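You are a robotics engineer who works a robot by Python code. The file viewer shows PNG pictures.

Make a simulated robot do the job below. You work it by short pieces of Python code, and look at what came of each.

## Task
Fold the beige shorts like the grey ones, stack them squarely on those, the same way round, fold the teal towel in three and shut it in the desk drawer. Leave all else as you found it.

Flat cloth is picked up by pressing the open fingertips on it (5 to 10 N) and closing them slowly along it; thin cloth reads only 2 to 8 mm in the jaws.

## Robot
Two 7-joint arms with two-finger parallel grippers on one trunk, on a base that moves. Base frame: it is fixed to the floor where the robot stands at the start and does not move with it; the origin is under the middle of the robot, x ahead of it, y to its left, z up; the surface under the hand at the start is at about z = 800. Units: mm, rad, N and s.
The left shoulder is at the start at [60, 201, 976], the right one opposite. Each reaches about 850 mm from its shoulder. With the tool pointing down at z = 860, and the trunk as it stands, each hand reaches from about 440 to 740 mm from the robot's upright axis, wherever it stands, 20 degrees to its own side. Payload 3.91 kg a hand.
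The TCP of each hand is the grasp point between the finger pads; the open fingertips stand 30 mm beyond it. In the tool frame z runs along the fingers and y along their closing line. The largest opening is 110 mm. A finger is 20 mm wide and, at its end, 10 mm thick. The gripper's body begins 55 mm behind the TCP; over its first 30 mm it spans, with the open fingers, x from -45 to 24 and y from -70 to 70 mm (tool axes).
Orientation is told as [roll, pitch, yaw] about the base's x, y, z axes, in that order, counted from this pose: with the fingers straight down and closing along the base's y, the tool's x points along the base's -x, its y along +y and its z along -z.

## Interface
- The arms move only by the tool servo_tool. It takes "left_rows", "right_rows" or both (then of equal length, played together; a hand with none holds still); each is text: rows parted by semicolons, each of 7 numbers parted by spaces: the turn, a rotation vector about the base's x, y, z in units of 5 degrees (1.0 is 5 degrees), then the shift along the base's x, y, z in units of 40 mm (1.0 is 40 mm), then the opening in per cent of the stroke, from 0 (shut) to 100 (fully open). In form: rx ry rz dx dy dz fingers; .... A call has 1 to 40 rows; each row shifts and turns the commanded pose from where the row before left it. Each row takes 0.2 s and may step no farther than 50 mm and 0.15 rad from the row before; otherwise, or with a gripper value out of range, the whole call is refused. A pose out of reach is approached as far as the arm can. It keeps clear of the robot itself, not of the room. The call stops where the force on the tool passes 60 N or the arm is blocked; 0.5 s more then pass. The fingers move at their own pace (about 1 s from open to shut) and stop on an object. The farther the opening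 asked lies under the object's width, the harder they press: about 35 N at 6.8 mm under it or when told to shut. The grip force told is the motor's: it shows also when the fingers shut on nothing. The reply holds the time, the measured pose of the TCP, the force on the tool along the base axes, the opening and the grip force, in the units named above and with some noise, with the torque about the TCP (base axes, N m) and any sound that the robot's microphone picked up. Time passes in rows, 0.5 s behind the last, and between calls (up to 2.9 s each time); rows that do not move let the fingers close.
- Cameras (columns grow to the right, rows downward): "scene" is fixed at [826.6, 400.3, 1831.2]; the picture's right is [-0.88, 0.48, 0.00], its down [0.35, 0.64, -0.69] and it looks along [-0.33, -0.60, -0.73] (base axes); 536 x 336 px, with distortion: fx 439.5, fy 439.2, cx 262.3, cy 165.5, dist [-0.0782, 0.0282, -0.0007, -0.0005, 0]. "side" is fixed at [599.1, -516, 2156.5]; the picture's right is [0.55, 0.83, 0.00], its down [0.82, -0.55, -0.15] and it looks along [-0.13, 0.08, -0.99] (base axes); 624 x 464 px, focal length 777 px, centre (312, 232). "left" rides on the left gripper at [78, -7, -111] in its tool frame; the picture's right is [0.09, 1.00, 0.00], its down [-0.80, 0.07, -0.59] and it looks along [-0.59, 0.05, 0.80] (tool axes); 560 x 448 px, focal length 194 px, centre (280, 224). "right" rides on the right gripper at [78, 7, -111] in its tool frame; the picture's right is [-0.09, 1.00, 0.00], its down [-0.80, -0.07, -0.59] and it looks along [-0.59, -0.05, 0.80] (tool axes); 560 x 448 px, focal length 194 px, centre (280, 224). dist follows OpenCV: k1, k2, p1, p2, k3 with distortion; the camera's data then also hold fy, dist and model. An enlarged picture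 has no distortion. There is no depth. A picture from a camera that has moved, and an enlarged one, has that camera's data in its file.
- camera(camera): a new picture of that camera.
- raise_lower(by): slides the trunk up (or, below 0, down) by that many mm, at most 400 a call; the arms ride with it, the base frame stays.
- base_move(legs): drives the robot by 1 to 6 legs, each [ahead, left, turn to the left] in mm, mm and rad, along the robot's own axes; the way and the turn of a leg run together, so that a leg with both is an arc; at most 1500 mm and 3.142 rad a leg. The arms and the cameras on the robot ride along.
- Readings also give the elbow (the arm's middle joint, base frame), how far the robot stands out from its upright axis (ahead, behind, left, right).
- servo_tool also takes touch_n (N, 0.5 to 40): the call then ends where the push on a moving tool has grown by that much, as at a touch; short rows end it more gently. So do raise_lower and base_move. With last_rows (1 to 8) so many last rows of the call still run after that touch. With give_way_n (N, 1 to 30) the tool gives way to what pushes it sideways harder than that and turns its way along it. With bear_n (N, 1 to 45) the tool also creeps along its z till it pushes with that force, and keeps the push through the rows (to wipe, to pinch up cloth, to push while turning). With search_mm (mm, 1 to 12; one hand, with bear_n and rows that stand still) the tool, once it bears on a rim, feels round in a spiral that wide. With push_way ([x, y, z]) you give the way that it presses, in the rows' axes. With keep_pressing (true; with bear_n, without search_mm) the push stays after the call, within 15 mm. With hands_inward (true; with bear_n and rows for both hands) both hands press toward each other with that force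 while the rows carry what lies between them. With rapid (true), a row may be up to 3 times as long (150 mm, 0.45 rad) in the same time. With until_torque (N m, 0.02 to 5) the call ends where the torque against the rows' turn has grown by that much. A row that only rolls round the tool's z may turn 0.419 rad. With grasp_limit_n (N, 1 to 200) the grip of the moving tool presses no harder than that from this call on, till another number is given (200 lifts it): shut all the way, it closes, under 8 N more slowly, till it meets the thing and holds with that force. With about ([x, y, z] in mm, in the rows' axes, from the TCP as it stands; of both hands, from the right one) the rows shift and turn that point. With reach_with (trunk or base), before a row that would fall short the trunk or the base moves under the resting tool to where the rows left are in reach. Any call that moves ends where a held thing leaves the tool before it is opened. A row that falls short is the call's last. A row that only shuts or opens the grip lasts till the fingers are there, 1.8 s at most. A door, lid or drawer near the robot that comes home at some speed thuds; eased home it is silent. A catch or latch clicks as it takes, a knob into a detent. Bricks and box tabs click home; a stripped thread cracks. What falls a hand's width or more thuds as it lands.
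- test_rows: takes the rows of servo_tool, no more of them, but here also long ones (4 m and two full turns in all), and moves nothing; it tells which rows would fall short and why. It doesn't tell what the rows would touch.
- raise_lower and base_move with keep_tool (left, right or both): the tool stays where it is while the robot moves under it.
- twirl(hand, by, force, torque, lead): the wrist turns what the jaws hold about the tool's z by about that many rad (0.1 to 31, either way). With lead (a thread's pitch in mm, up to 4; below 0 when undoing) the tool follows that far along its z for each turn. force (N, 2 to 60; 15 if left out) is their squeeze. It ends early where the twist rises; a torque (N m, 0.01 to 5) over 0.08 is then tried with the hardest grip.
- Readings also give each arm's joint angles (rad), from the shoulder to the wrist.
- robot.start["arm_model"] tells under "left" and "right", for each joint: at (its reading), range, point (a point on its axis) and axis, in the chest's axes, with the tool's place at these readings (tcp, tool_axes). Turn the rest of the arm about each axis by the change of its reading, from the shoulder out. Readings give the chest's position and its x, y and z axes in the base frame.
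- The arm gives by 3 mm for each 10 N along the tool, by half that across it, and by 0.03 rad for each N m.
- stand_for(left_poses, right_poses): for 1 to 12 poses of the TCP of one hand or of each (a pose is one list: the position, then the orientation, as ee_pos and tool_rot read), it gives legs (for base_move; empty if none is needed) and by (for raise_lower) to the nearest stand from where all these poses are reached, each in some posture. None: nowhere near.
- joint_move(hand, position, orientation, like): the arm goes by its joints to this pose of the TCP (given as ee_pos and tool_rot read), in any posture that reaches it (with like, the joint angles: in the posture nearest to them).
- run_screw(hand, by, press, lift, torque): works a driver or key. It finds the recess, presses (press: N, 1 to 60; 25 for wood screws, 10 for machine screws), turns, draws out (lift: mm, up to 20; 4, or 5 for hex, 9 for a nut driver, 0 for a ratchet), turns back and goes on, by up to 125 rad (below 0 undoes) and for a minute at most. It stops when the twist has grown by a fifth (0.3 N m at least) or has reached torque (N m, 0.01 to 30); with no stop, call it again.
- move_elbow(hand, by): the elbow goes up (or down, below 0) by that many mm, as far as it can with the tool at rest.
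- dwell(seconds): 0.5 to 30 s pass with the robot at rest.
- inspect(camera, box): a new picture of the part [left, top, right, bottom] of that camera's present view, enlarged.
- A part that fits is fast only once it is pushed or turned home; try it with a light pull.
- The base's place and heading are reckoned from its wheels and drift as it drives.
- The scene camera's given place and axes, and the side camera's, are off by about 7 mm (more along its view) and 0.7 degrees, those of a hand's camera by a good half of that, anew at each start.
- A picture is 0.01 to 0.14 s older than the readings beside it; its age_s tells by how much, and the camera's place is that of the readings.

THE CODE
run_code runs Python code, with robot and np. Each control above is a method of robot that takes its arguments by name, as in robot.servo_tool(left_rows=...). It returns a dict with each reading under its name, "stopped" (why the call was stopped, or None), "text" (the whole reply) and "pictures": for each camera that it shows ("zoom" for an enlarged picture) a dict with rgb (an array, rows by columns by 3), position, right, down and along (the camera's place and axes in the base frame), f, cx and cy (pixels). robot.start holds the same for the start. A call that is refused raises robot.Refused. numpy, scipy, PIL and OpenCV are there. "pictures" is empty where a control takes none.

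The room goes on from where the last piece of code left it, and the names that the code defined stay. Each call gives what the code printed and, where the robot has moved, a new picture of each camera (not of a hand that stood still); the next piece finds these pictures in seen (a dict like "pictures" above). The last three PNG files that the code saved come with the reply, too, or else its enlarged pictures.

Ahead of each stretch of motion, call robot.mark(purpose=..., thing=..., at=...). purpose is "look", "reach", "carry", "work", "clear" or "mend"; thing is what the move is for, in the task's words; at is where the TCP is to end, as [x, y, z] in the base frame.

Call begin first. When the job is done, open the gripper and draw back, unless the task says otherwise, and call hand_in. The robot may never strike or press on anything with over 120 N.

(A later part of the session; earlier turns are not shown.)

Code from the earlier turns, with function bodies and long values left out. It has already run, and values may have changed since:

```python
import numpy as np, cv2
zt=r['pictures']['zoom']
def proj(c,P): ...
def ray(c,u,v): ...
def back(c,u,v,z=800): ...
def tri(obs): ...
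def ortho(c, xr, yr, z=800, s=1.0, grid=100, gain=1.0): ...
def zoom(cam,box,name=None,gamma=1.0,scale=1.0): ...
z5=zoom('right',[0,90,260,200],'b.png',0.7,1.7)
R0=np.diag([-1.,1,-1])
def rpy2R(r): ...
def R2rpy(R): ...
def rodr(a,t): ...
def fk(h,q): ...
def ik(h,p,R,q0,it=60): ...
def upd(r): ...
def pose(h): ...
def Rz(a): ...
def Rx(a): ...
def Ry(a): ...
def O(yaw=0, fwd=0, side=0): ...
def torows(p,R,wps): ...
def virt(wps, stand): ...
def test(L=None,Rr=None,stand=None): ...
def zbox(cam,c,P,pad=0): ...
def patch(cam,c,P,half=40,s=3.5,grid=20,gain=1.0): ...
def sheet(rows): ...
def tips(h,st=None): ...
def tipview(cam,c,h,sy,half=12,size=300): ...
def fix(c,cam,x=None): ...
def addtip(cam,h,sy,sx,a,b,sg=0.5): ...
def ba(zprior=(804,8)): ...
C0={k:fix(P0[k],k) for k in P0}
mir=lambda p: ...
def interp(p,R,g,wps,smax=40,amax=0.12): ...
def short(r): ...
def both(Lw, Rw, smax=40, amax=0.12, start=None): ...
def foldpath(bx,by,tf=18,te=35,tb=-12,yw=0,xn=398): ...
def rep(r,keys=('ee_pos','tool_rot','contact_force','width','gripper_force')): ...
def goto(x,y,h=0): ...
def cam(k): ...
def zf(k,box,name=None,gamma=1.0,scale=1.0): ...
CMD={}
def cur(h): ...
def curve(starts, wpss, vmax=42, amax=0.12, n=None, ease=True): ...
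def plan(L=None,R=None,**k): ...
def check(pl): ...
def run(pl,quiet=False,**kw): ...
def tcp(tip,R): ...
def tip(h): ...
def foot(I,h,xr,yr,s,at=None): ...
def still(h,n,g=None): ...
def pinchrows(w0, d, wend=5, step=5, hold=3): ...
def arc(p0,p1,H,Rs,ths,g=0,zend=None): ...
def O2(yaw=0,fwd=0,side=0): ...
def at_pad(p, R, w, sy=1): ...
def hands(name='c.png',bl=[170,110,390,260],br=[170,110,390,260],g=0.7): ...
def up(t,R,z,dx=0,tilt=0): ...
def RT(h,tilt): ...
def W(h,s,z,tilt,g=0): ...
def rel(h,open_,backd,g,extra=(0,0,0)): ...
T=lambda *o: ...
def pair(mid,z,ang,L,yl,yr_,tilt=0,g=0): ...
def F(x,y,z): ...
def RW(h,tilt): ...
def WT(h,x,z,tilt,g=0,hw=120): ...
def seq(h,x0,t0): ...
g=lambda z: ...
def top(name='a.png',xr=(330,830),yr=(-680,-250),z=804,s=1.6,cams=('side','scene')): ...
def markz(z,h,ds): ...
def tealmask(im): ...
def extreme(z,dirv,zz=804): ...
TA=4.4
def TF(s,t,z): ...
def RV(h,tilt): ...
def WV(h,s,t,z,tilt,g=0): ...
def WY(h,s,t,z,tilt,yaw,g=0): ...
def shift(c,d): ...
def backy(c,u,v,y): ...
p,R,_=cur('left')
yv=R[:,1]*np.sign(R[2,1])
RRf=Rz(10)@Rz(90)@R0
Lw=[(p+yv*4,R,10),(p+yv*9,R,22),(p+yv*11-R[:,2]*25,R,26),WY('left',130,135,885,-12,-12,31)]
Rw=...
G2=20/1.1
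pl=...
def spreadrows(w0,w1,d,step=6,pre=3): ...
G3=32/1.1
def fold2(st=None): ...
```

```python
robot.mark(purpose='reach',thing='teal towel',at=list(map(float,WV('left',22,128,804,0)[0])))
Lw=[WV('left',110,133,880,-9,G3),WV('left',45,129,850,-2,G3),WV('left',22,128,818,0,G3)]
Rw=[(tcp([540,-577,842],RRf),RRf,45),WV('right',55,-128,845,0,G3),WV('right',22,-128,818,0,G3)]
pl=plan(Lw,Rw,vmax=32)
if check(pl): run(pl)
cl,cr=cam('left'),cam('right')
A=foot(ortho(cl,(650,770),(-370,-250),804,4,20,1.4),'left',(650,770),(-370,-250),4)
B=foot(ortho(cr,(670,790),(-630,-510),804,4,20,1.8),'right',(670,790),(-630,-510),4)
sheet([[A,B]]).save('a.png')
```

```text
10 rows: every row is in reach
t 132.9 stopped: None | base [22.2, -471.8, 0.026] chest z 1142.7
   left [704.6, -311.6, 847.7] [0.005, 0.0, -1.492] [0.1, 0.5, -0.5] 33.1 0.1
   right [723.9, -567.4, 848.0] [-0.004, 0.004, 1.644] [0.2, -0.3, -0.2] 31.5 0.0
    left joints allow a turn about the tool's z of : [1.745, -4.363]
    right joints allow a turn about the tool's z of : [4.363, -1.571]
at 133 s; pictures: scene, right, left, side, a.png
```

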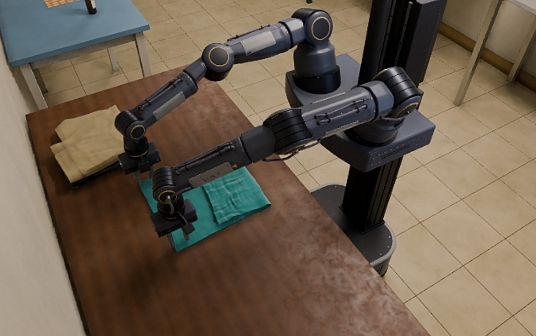

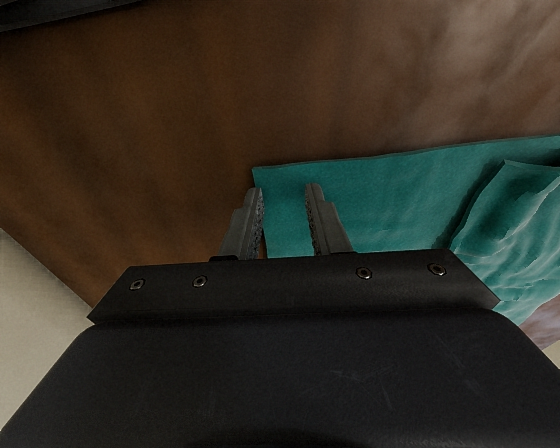

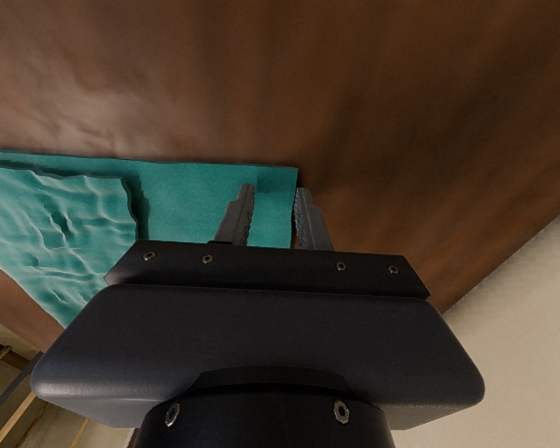

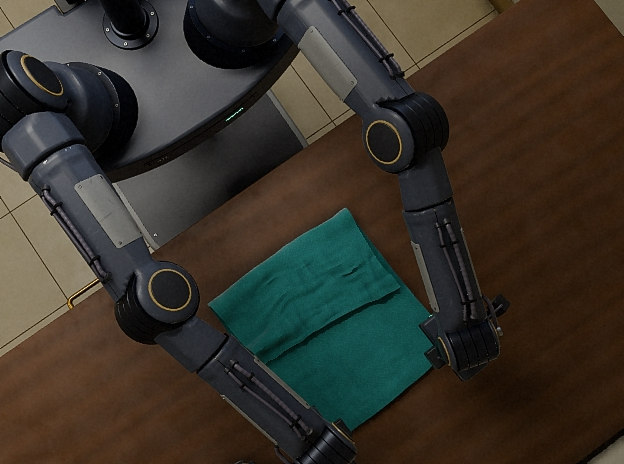

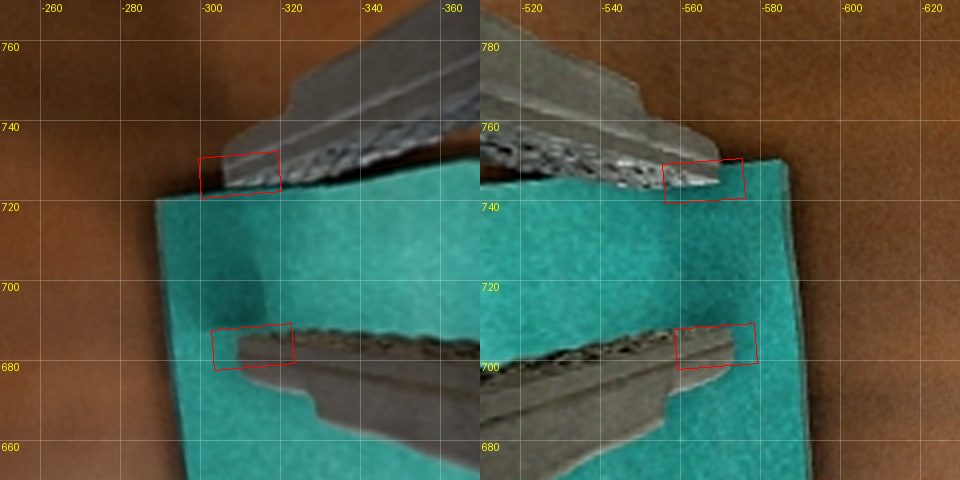

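```python
run(plan([WV('left',28.5,128,807,0,G3)],[WV('right',20,-128,807,0,G3)],n=2),quiet=True)
r=rep(robot.servo_tool(left_rows=still('left',4),right_rows=still('right',4),bear_n=6.5)); print(tip('left'),tip('right'))
d=-(Rz(TA)@[1,0,0])
r=rep(robot.servo_tool(left_rows=pinchrows(32,d,6,step=4.5,hold=2),right_rows=pinchrows(32,d,6,step=4.5,hold=2),bear_n=6.5)); print(tip('left'),tip('right'))
CMD.update(left=0,right=0)
hands(bl=[220,130,340,240],br=[220,130,340,240],g=0.6)
```

```text
t 135.3 stopped: None | base [22.2, -471.8, 0.026] chest z 1142.8
   left [697.6, -312.1, 833.5] [-0.002, 0.002, -1.499] [0.0, 0.8, 6.3] 31.0 0.1
   right [725.5, -566.2, 833.6] [-0.003, -0.002, 1.648] [2.0, -0.1, 8.0] 31.3 0.0
    left_mean force : [-0.17, 0.32, 4.56]
    right_mean force : [1.42, -0.04, 4.91]
    left joints allow a turn about the tool's z of : [1.745, -4.363]
    right joints allow a turn about the tool's z of : [4.363, -1.396]
[ 697.5 -312.   803.5] [ 725.6 -566.1  803.6]
t 136.9 stopped: None | base [22.2, -471.8, 0.026] chest z 1142.8
   left [684.2, -313.2, 833.4] [0.007, 0.0, -1.497] [0.7, 0.4, 7.5] 4.6 10.8
   right [712.2, -567.4, 834.4] [-0.003, -0.005, 1.646] [1.8, 0.0, 7.5] 3.9 8.1
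    left_mean force : [0.44, 0.52, 6.77]
    right_mean force : [1.78, 0.19, 7.16]
    left joints allow a turn about the tool's z of : [1.745, -4.538]
    right joints allow a turn about the tool's z of : [4.363, -1.571]
[ 684.4 -313.2  803.4] [ 712.3 -567.2  804.4]
at 137 s; pictures: scene, right, left, side, c.png
```

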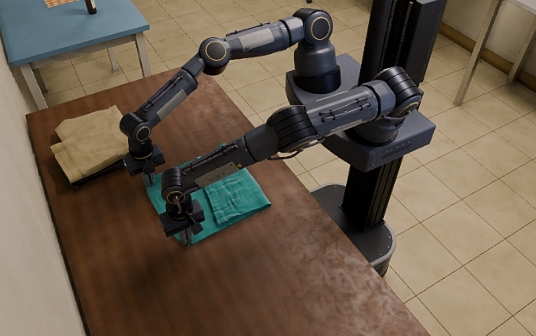

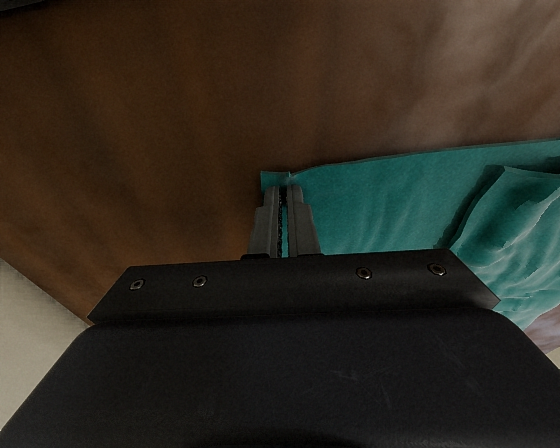

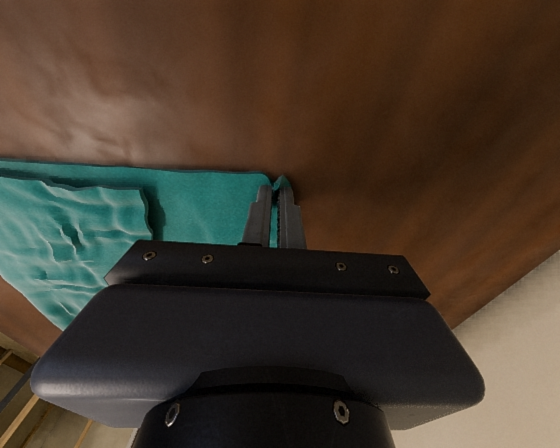

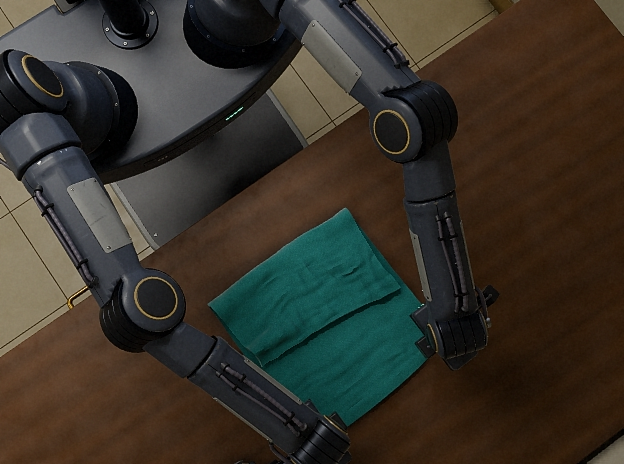

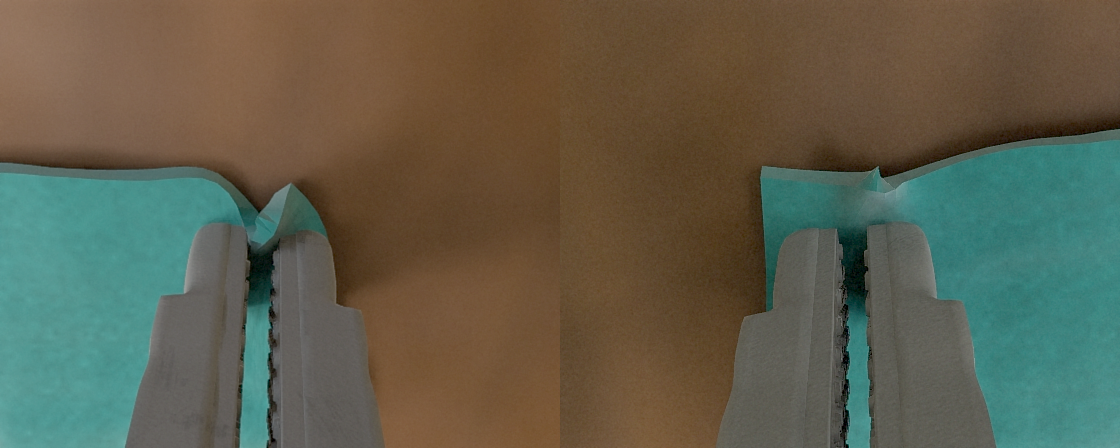

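```python
robot.mark(purpose='work',thing='teal towel',at=list(map(float,WV('left',255,128,826,30)[0])))
pl={'left':[WV('left',42,128,806,0),WV('left',44,128,815,0),WV('left',48,128,828,1)],'right':[WV('right',34,-128,807,0),WV('right',36,-128,816,0),WV('right',40,-128,829,1)]}
run(pl)
hands(bl=[200,120,360,250],br=[200,120,360,250],g=0.6)
b=zf('scene',[125,160,215,255],'b.png',0.6,2)
```

```text
t 138.7 stopped: None | base [22.2, -471.8, 0.026] chest z 1142.7
   left [677.3, -313.9, 854.4] [0.003, -0.002, -1.491] [0.2, -0.3, -0.3] 4.2 8.4
   right [704.0, -567.8, 854.4] [-0.014, 0.002, 1.648] [0.3, 0.7, -0.4] 3.4 6.8
    left joints allow a turn about the tool's z of : [1.92, -4.538]
    right joints allow a turn about the tool's z of : [4.363, -1.745]
at 139 s; pictures: scene, right, left, side, c.png, b.png
```

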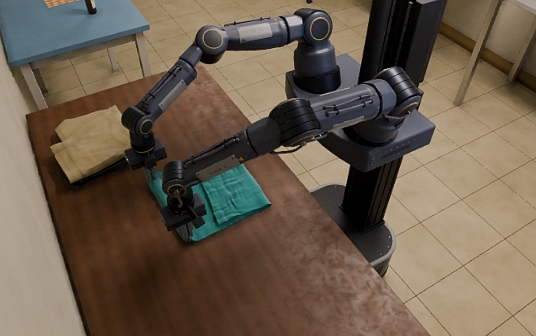

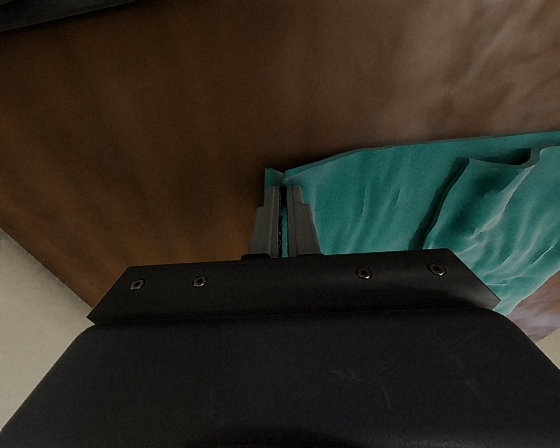

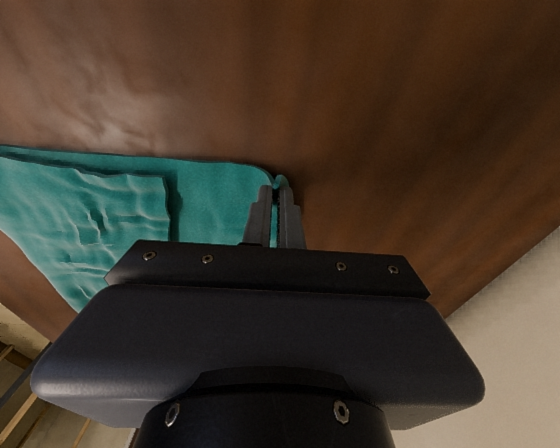

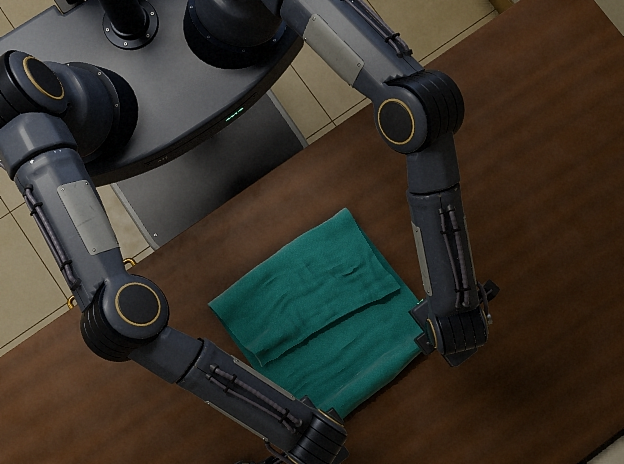

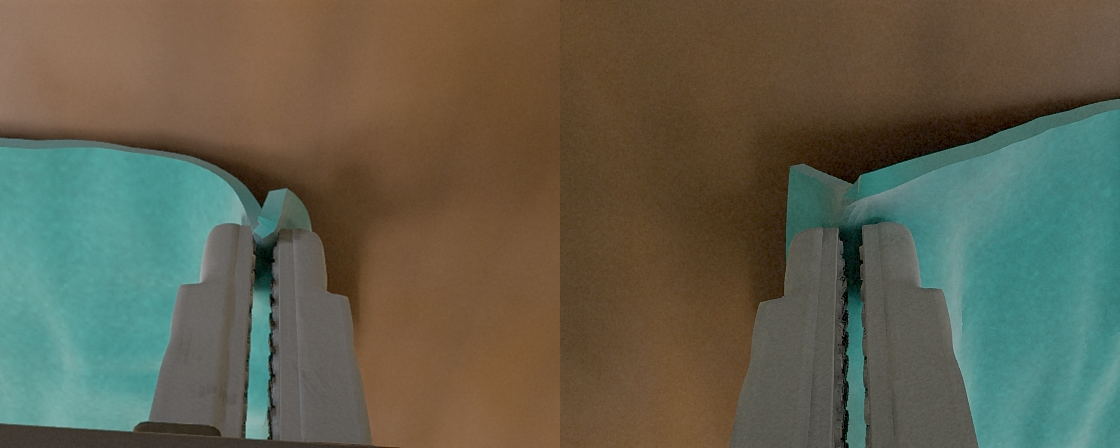

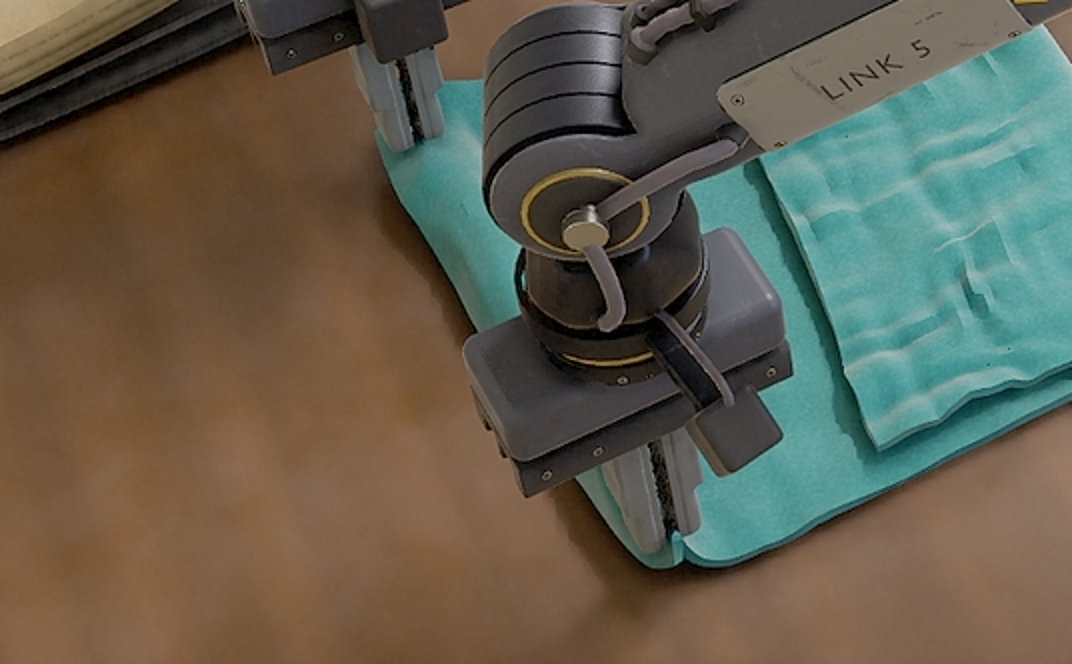

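```python
Lw=[WV('left',88,127,876,6),WV('left',150,126,902,16),WV('left',215,127,882,28),WV('left',254,128,834,38)]
Rw=[WV('right',85,-127,880,6),WV('right',155,-127,912,16),WV('right',230,-127,890,28),WV('right',274,-128,836,38)]
pl=plan(Lw,Rw,vmax=20)
if check(pl): run(pl)
top(xr=(330,700),yr=(-650,-250),z=810); hands(bl=[150,90,410,260],br=[150,90,410,260])
```

```text
18 rows: every row is in reach
t 143.3 stopped: None | base [22.2, -471.8, 0.026] chest z 1143.4
   left [453.1, -331.2, 858.2] [0.667, 0.009, -1.494] [0.3, -0.6, 0.1] 4.0 8.4
   right [453.6, -588.4, 859.8] [-0.661, -0.002, 1.653] [1.7, -0.2, -0.1] 3.1 5.1
    left joints allow a turn about the tool's z of : [0.349, -6.283]
    right joints allow a turn about the tool's z of : [3.491, -1.396]
at 143 s; pictures: scene, right, left, side, a.png, c.png
```

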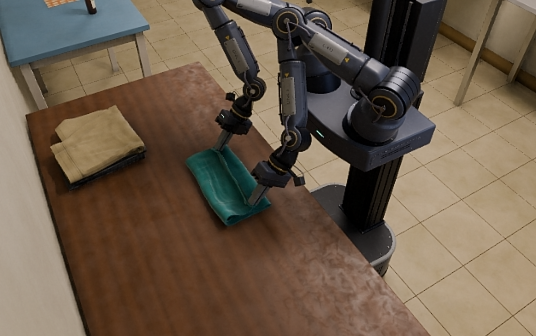

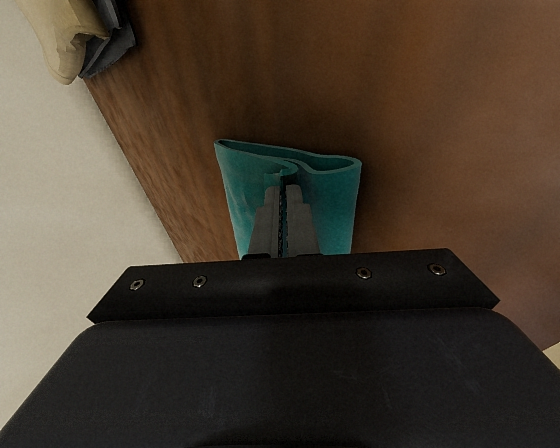

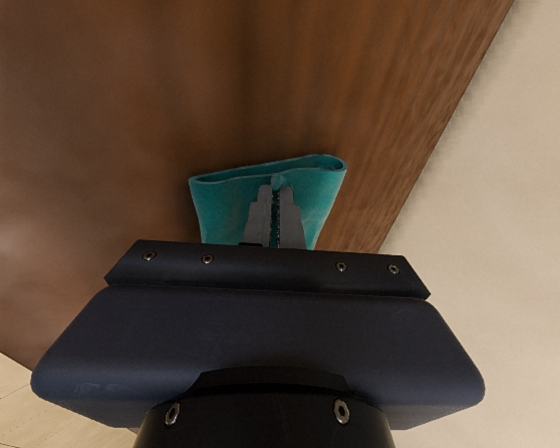

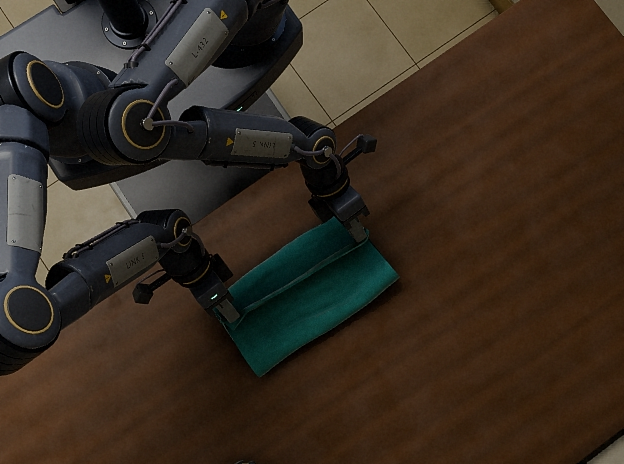

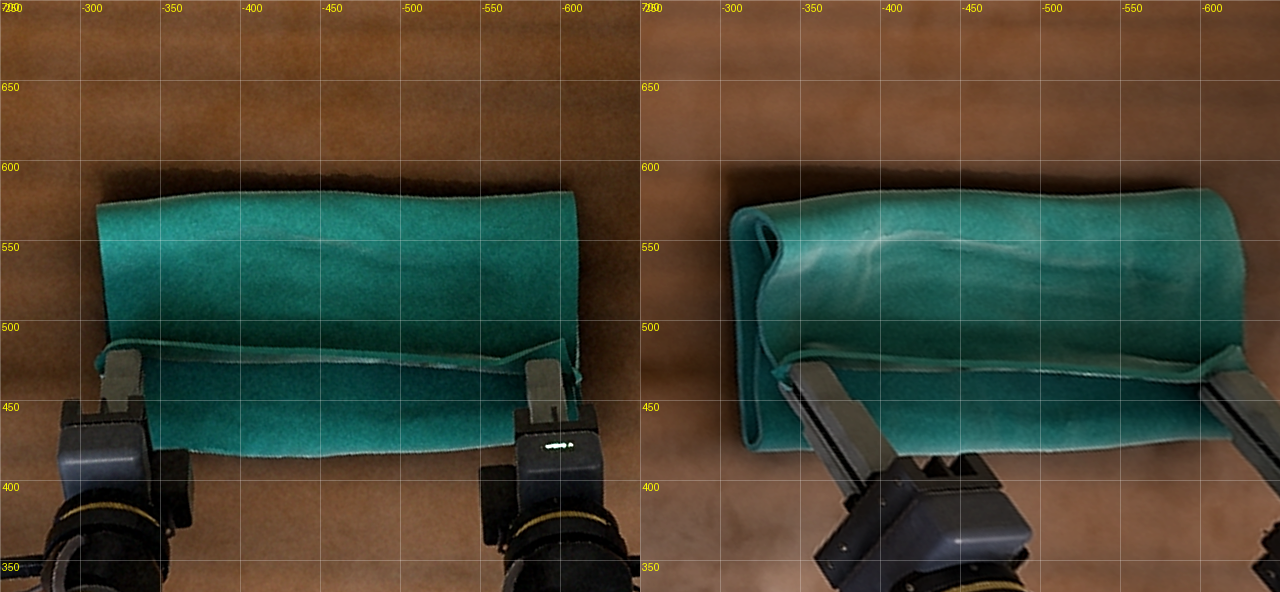

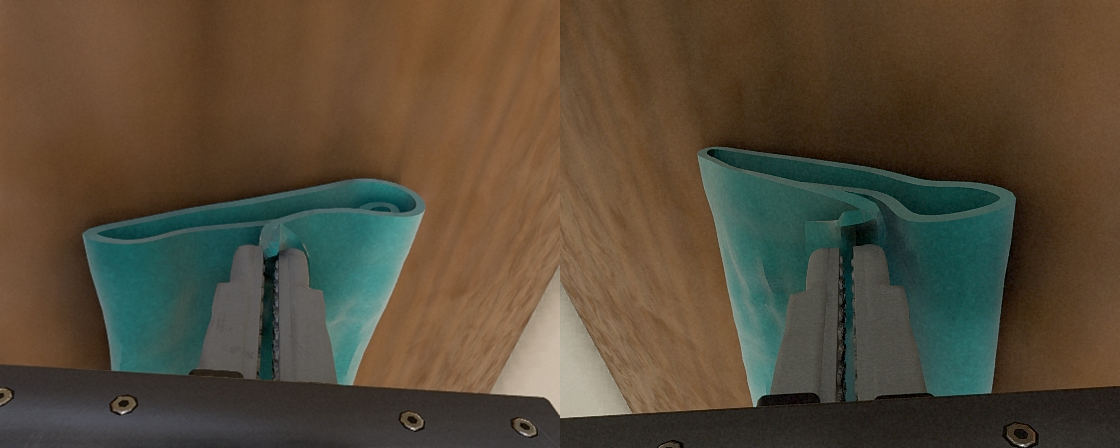

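```python
Lw=[WV('left',259,128,827,30,0),WV('left',262,128,826,14,24),WV('left',262,128,823,-6,44)]
Rw=[WV('right',279,-128,828,30,0),WV('right',280,-128,828,14,24),WV('right',278,-128,825,-6,44)]
pl=plan(Lw,Rw,vmax=15)
if check(pl): run(pl)
top(xr=(330,700),yr=(-650,-250),z=810); hands(bl=[180,110,380,250],br=[180,110,380,250])
```

```text
9 rows: every row is in reach
t 146.1 stopped: None | base [22.2, -471.8, 0.026] chest z 1143.5
   left [467.8, -329.5, 852.8] [-0.105, -0.004, -1.492] [0.0, 0.2, 0.1] 49.0 0.1
   right [471.3, -585.4, 855.2] [0.107, 0.0, 1.644] [-0.1, 0.3, -0.2] 48.9 0.0
    left joints allow a turn about the tool's z of : [4.538, -2.094]
    right joints allow a turn about the tool's z of : [4.712, -2.443]
at 146 s; pictures: scene, right, left, side, a.png, c.png
```

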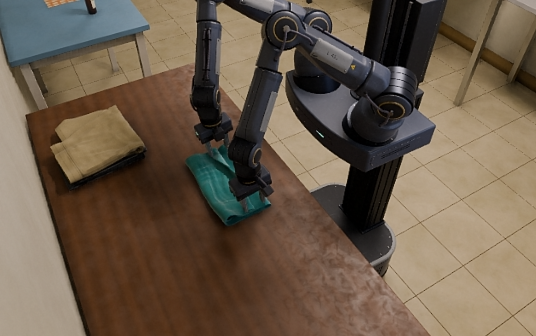

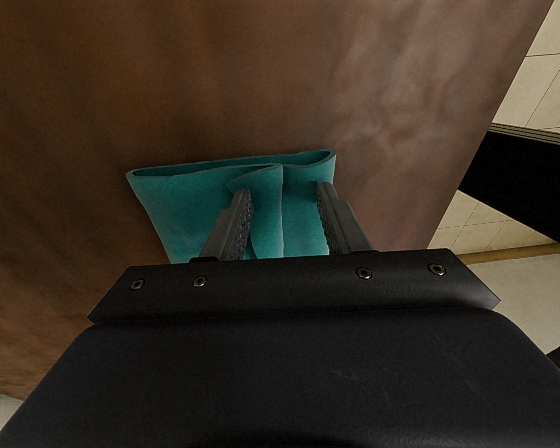

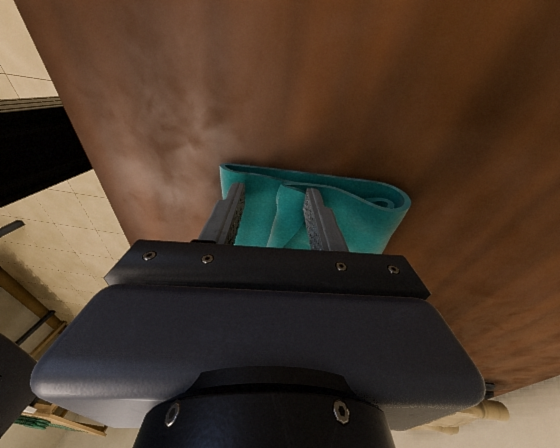

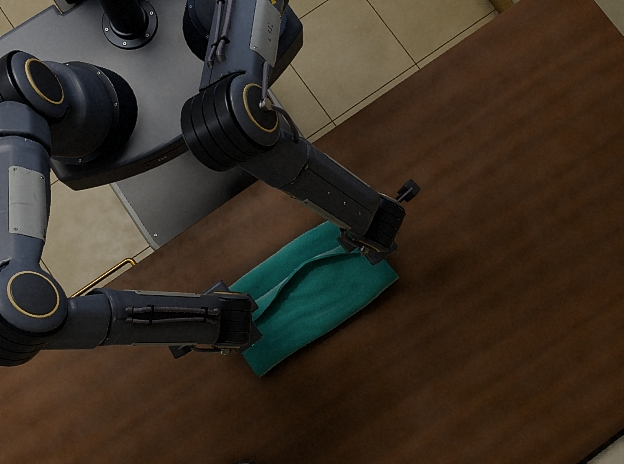

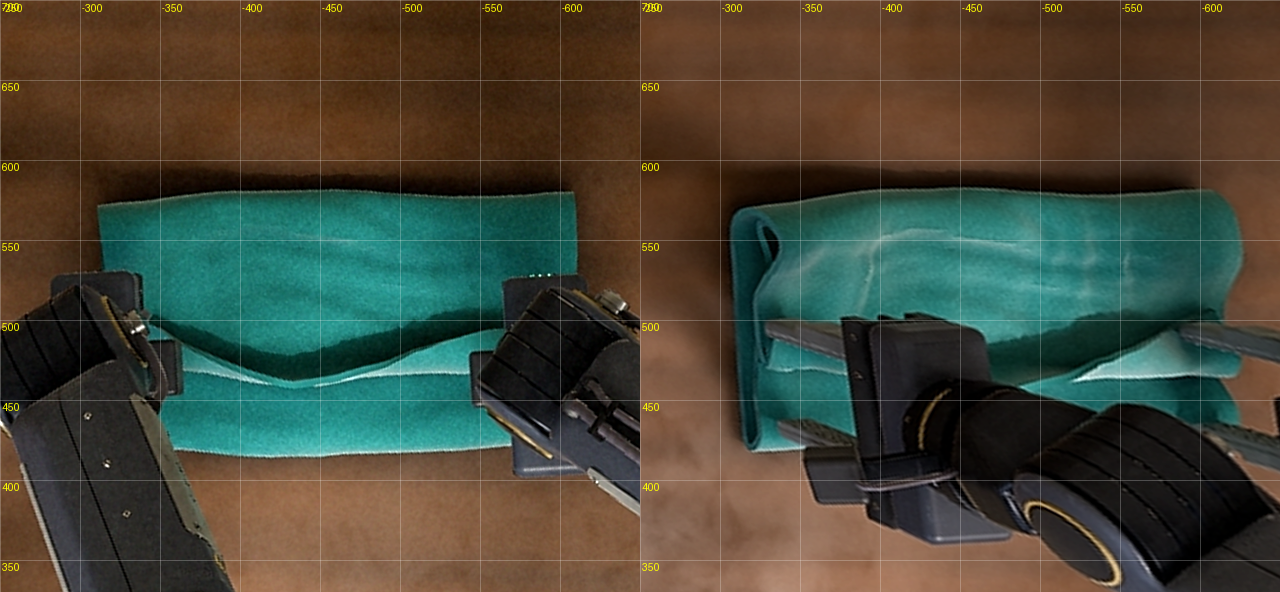

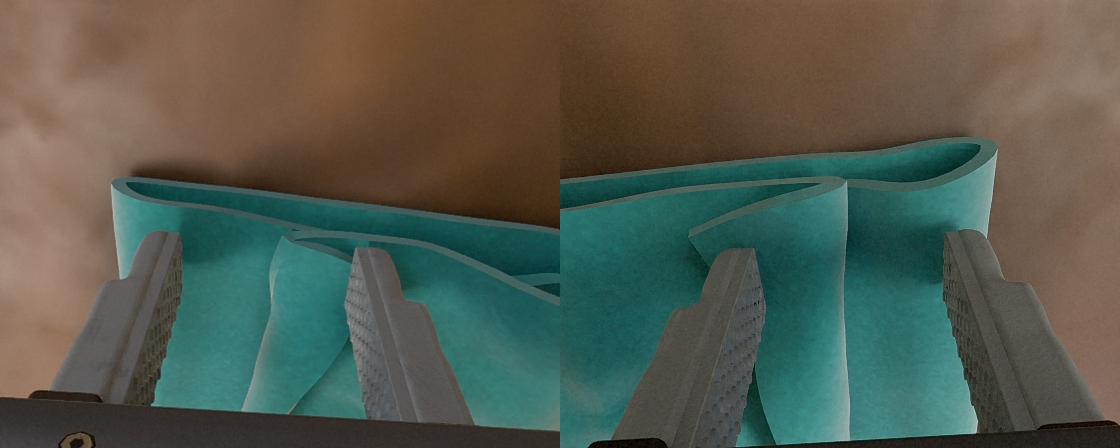

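```python
def WP(h,x,t,z,tilt=-9,w=49):
    # far pad's tip edge at x (world), lateral t, height z
    R=RV(h,tilt); yv=R[:,1]*np.sign(R[0,1]); p=TF(0,t,z); s=(p[0]-x)/np.cos(np.radians(TA)); p=TF(s,t,z)
    return (tcp(p-yv*w/2,R),R,w/1.1)
robot.mark(purpose='work',thing='teal towel',at=list(map(float,WP('left',438,122,820)[0])))
Lw=[WP('left',503,126,824),WP('left',513,123,819),WP('left',512,122,813.5),WP('left',480,122,813),WP('left',452,122,816),WP('left',436,122,821)]
Rw=[WP('right',508,-126,828),WP('right',519,-123,822),WP('right',517,-122,814),WP('right',482,-122,813.5),WP('right',452,-122,817),WP('right',436,-122,823)]
pl=plan(Lw,Rw,vmax=9)
if check(pl): run(pl)
top(xr=(330,700),yr=(-650,-250),z=810); hands(bl=[200,110,460,250],br=[90,110,350,250])
```

```text
16 rows: every row is in reach
t 150.0 stopped: None | base [22.2, -471.8, 0.026] chest z 1143.5
   left [417.1, -340.2, 854.3] [-0.154, 0.002, -1.492] [0.5, 0.4, -0.4] 49.0 0.0
   right [416.5, -584.8, 856.5] [0.15, 0.003, 1.651] [0.2, 0.4, -0.6] 48.9 0.1
    left joints allow a turn about the tool's z of : [4.538, -2.094]
    right joints allow a turn about the tool's z of : [4.363, -2.443]
at 150 s; pictures: scene, right, left, side, a.png, c.png
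```

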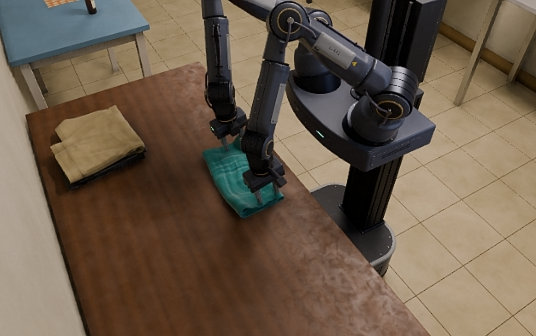

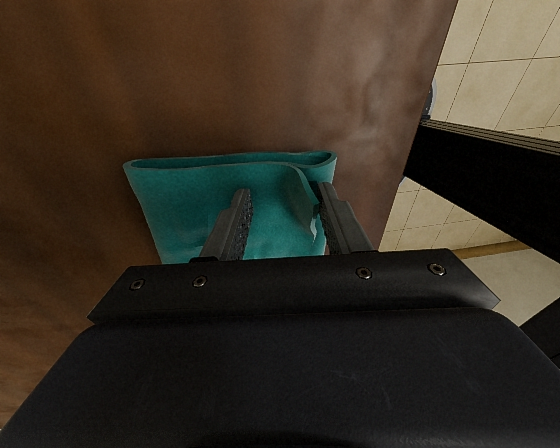

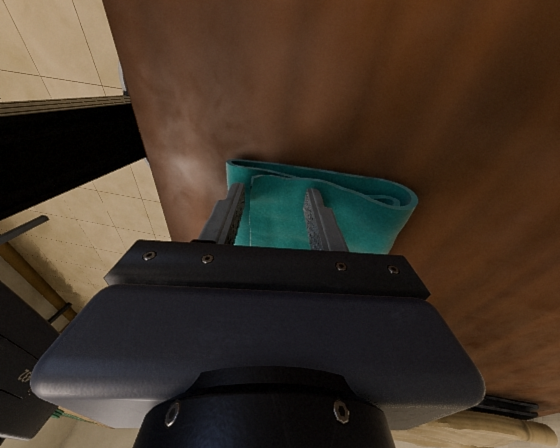

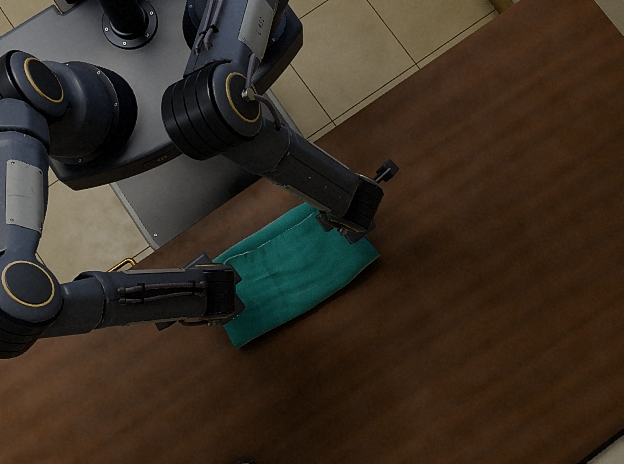

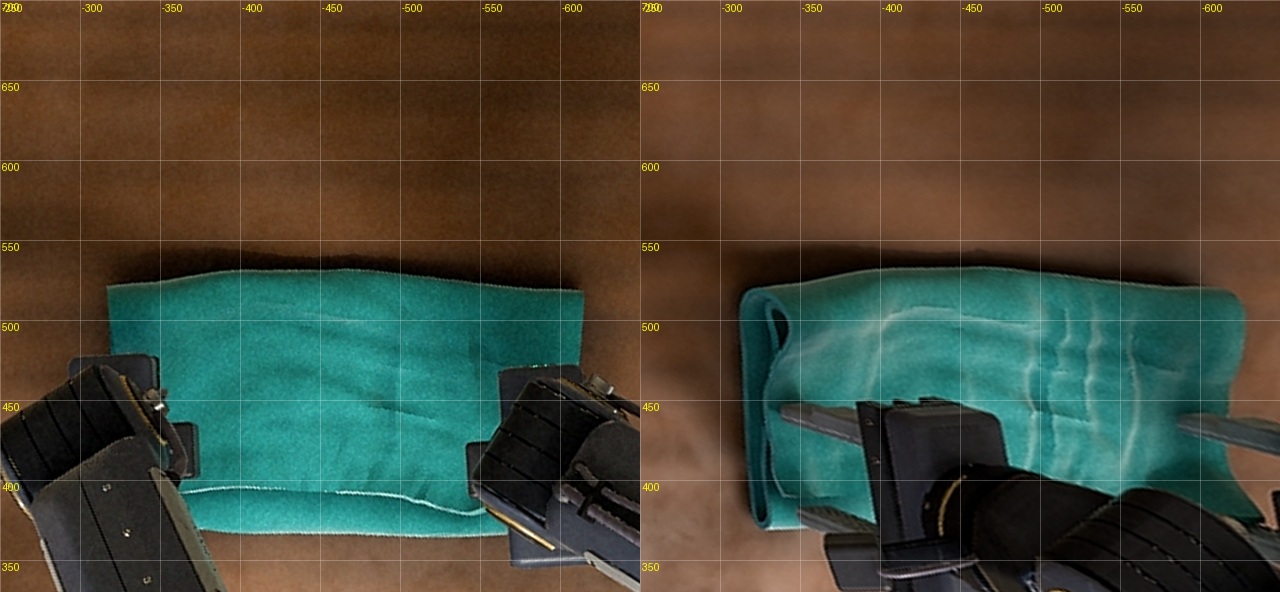

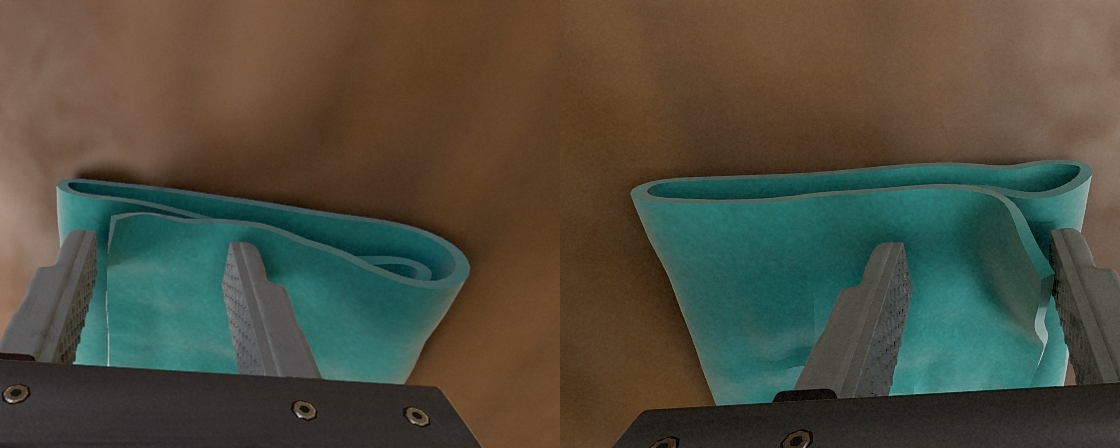

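```python
f5=fix(z5,'right'); ft=fix(zt,'side')
print('handle L bend',tri([(ft,275,42),(f5,246/1.7,284/1.7)]))
print('handle R bend',tri([(ft,143,127),(C0['right'],-2,132)]))
for x in(300,305,310,315):
    def backx(c,u,v,x): d=ray(c,u,v); return c['position']+d*(x-c['position'][0])/d[0]
    print(x,'post L foot',backx(f5,320/1.7,372/1.7,x),'post R foot',backx(f5,55/1.7,410/1.7,x+4),'front lower left',backx(f5,876/1.7,283/1.7,x-8))
print('desk edge',back(f5,0,452/1.7,800),back(f5,559,330/1.7,800),back(ft,0,243,800),back(ft,355,0,800))
a=zf('side',[50,245,150,320],'a.png',0.7,1.5)
```

```text
handle L bend (array([ 263. , -695.9,  706.5]), [array([-2.2, -1.7]), array([4. , 3.3])])
handle R bend (array([ 266.7, -835.1,  700.4]), [array([2.6, 2.2]), array([-2.6, -1.7])])
300 post L foot [ 300.  -704.4  691.3] post R foot [ 304.  -838.3  698.4] front lower left [ 292.  -438.8  644.1]
305 post L foot [ 305.  -735.   659.5] post R foot [ 309.  -877.9  669.3] front lower left [ 297.  -447.1  602.3]
310 post L foot [ 310.  -765.6  627.8] post R foot [ 314.  -917.5  640.3] front lower left [ 302.  -455.5  560.5]
315 post L foot [ 315.  -796.1  596. ] post R foot [ 319.  -957.1  611.2] front lower left [ 307.  -463.8  518.7]
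desk edge [ 298.4 -733.   800. ] [ 288.8 -386.5  800. ] [ 303.5 -962.9  800. ] [ 294.1 -607.3  800. ]
at 150 s; pictures: a.png
```

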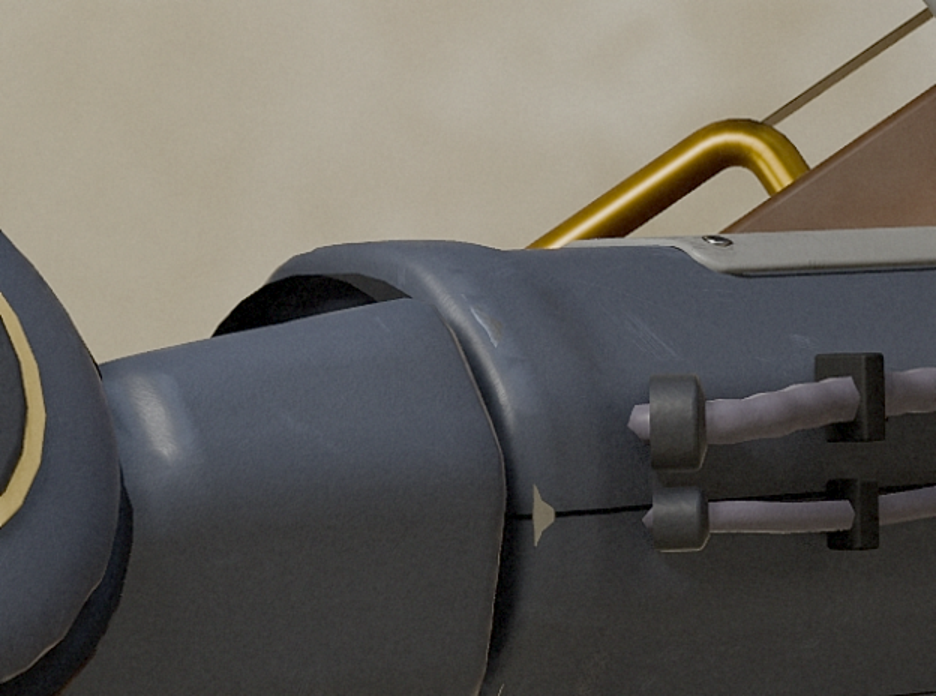

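```python
print([back(C0['scene'],u_,v,0) for u_,v in((420,81),(458,103),(510,80),(535,95))])
ud=Rz(1.6)@[1,0,0]; HB=np.array([264,-766+7,702.])
def RH(tilt,yaw=0): return Rz(1.6+yaw)@Ry(-tilt)@Rz(90)@R0
for st in[(-250,-450,1.6,1144),(-230,-430,1.6,1144),(-260,-480,1.6,1144)]:
  for tilt in(55,70):
    R=RH(tilt); z=R[:,2]
    Rw=[([st[0]+400,st[1]-130,900],RV('right',0),50),([170,-730,790],RH(tilt*0.7),50),(HB-z*70,R,50),(HB-z*12,R,50),(HB-z*12-ud*150,R,0),(HB-z*12-ud*300,R,0),(HB-z*70-ud*300,R,50),([20,-720,900],RH(30),50),(tcp([400,-585,812],RV('right',0)),RV('right',0),50)]
    A=interp(pose('right')[0]+[st[0]-22,st[1]+472,0],pose('right')[1],50,Rw,60,0.3)
    print(st,tilt,len(A),short(test(None,A,st)))
```

```text
[array([-1406.8, -1374.9,     0. ]), array([-1465.5, -1057.1,     0. ]), array([-2026.3, -1077.2,     0. ]), array([-2041.4,  -866.2,     0. ])]
(-250, -450, 1.6, 1144) 55 26 right hand would fall short: row 19, 20 (row 19: joint 4 at its end (1 is at the shoulder); short by 51.0 mm and 0.105 rad; another posture of the arm reaches the last pose
(-250, -450, 1.6, 1144) 70 26 right hand would fall short: row 19, 20 (row 19: joint 4 at its end (1 is at the shoulder); short by 46.0 mm and 0.14 rad; another posture of the arm reaches the last pose
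(-230, -430, 1.6, 1144) 55 26 right hand would fall short: row 19, 20 (row 19: joint 4 at its end (1 is at the shoulder); short by 41.0 mm and 0.087 rad; another posture of the arm reaches the last pose
(-230, -430, 1.6, 1144) 70 26 right hand would fall short: row 19, 20 (row 19: joint 4 at its end (1 is at the shoulder); short by 37.0 mm and 0.122 rad; another posture of the arm reaches the last pose
(-260, -480, 1.6, 1144) 55 25 right hand would fall short: row 16, 17, 18, 19, 20, 21, 22, 23, 24, 25 (row 16: the arm would meet the robot's body; short by 10.0 mm and 0.017 rad; another posture of the arm reaches the last pose
(-260, -480, 1.6, 1144) 70 25 right hand would fall short: row 16, 17, 18, 19, 20, 21, 22, 23, 24, 25 (row 16: the arm would meet the robot's body; short by 5.0 mm and 0.017 rad; another posture of the arm reaches the last pose
at 150 s; pictures: scene, side
```

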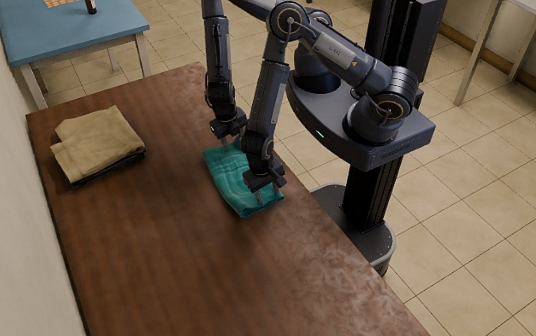

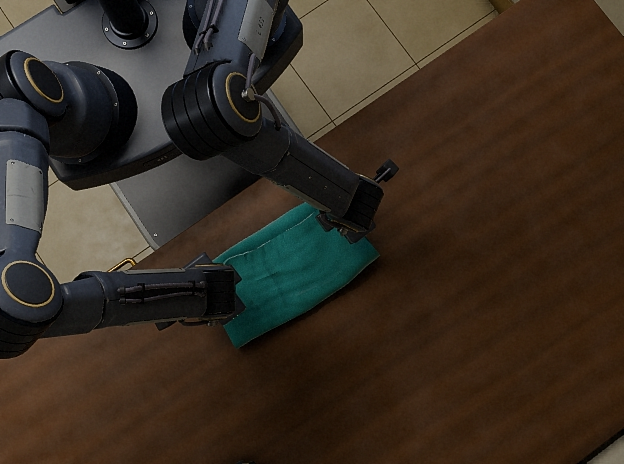

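```python
def RD(h,tilt): return Rz(1.6)@Ry(-tilt)@Rz(-90 if h=='left' else 90)@R0
def WD(h,x,y,z,tilt,g=0): R=RD(h,tilt); return (tcp([x,y,z],R),R,g)
for st in[(-285,-445,1.6,1144),(-280,-470,1.6,1144),(-280,-490,1.6,1144)]:
    R=RH(68); z=R[:,2]
    Rw=[([st[0]+400,st[1]-130,900],RV('right',0),50),([170,-730,790],RH(48),50),(HB-z*70,R,50),(HB-z*12,R,50),(HB-z*12-ud*290,R,0),(HB-z*50-ud*290,R,50),(HB-z*50-ud*280+[0,0,70],RH(55),50),([120,-680,900],RH(25),50),WD('right',405,-580,812,0)]
    A=interp(pose('right')[0]+[st[0]-22,st[1]+472,0],pose('right')[1],50,Rw,60,0.3)
    print(st,len(A),short(test(None,A,st)))
    s0=[(pose(h)[0]+[st[0]-22,st[1]+472,0],pose(h)[1],50) for h in('left','right')]
    A,B=both(*[[WD(h,405,y,870,0),WD(h,405,y,812,0),WD(h,400,y,980,10),WD(h,240,y-220,900,15),WD(h,245,y-220,790,15),WD(h,110,y-220,665,15),WD(h,100,y-220,860,10)] for h,y in(('left',-345),('right',-580))],60,0.3,s0)
    print('   lay',len(A),short(test(A,B,st)))
```

```text
(-285, -445, 1.6, 1144) 26 every row is in reach
   lay 25 every row is in reach
(-280, -470, 1.6, 1144) 25 right hand would fall short: row 17, 18, 19, 20, 21, 22, 23, 24, 25 (row 17: the arm would meet the robot's body; short by 24.0 mm and 0.052 rad; another posture of the arm reaches the last pose
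   lay 24 every row is in reach
(-280, -490, 1.6, 1144) 25 right hand would fall short: row 16, 17, 18, 19, 20, 21, 22, 23, 24, 25 (row 16: the arm would meet the robot's body; short by 23.0 mm and 0.052 rad; another posture of the arm reaches the last pose
   lay 24 every row is in reach
at 150 s; pictures: scene, side
```

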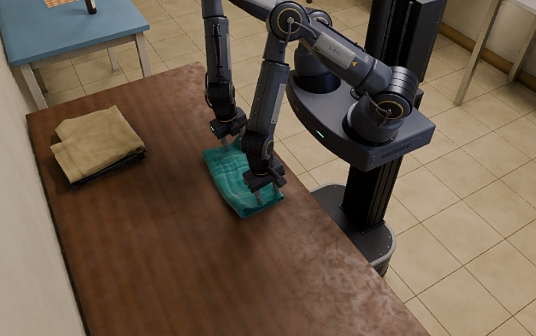

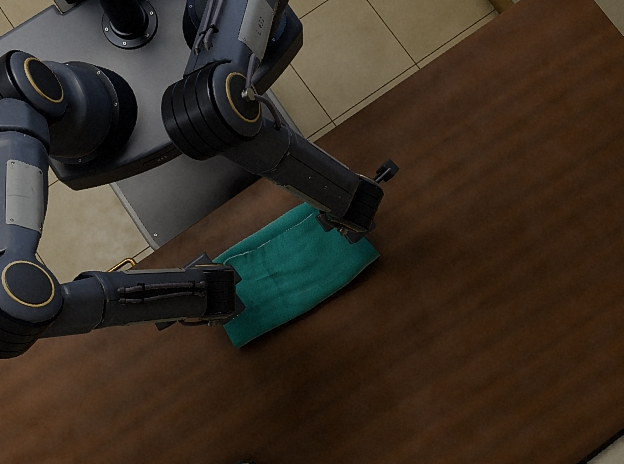

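```python
robot.mark(purpose='clear',thing='teal towel',at=[405,-585,905])
Lw=[(cur('left')[0]+[-3,0,20],cur('left')[1],44.5),(cur('left')[0]+[-5,0,50],RV('left',-3),44.5)]
Rw=[(cur('right')[0]+[-10,0,16],cur('right')[1],44.5),(cur('right')[0]+[-12,0,50],RV('right',-3),44.5)]
run(plan(Lw,Rw,n=3),quiet=True)
robot.mark(purpose='reach',thing='desk drawer',at=[253,-760,706])
rep(robot.base_move(legs=[goto(-287,-438,1.6)]))
R=RH(68); z=R[:,2]; GH=38/1.1
pl=plan(R=[([130,-680,830],RH(30),40),(HB-z*85,R,GH)],amax=0.135)
if check(pl): run(pl)
top(xr=(270,620),yr=(-660,-270),z=810)
```

```text
t 153.8 stopped: None | base [-286.3, -437.1, 0.033] chest z 1143.5
   left [101.5, -302.9, 903.5] [-0.052, -0.002, -1.485] [-0.1, 0.3, 0.0] 49.0 0.0
   right [95.5, -547.8, 906.0] [0.059, -0.002, 1.66] [0.1, 0.1, -0.4] 48.9 0.0
12 rows: right hand would fall short: row 9, 10, 11 (row 9: joint 2, 5 at its end (1 is at the shoulder); short by 16.0 mm and 0.087 rad; another posture of the arm reaches the last pose
at 154 s; pictures: scene, right, left, side, a.png
```

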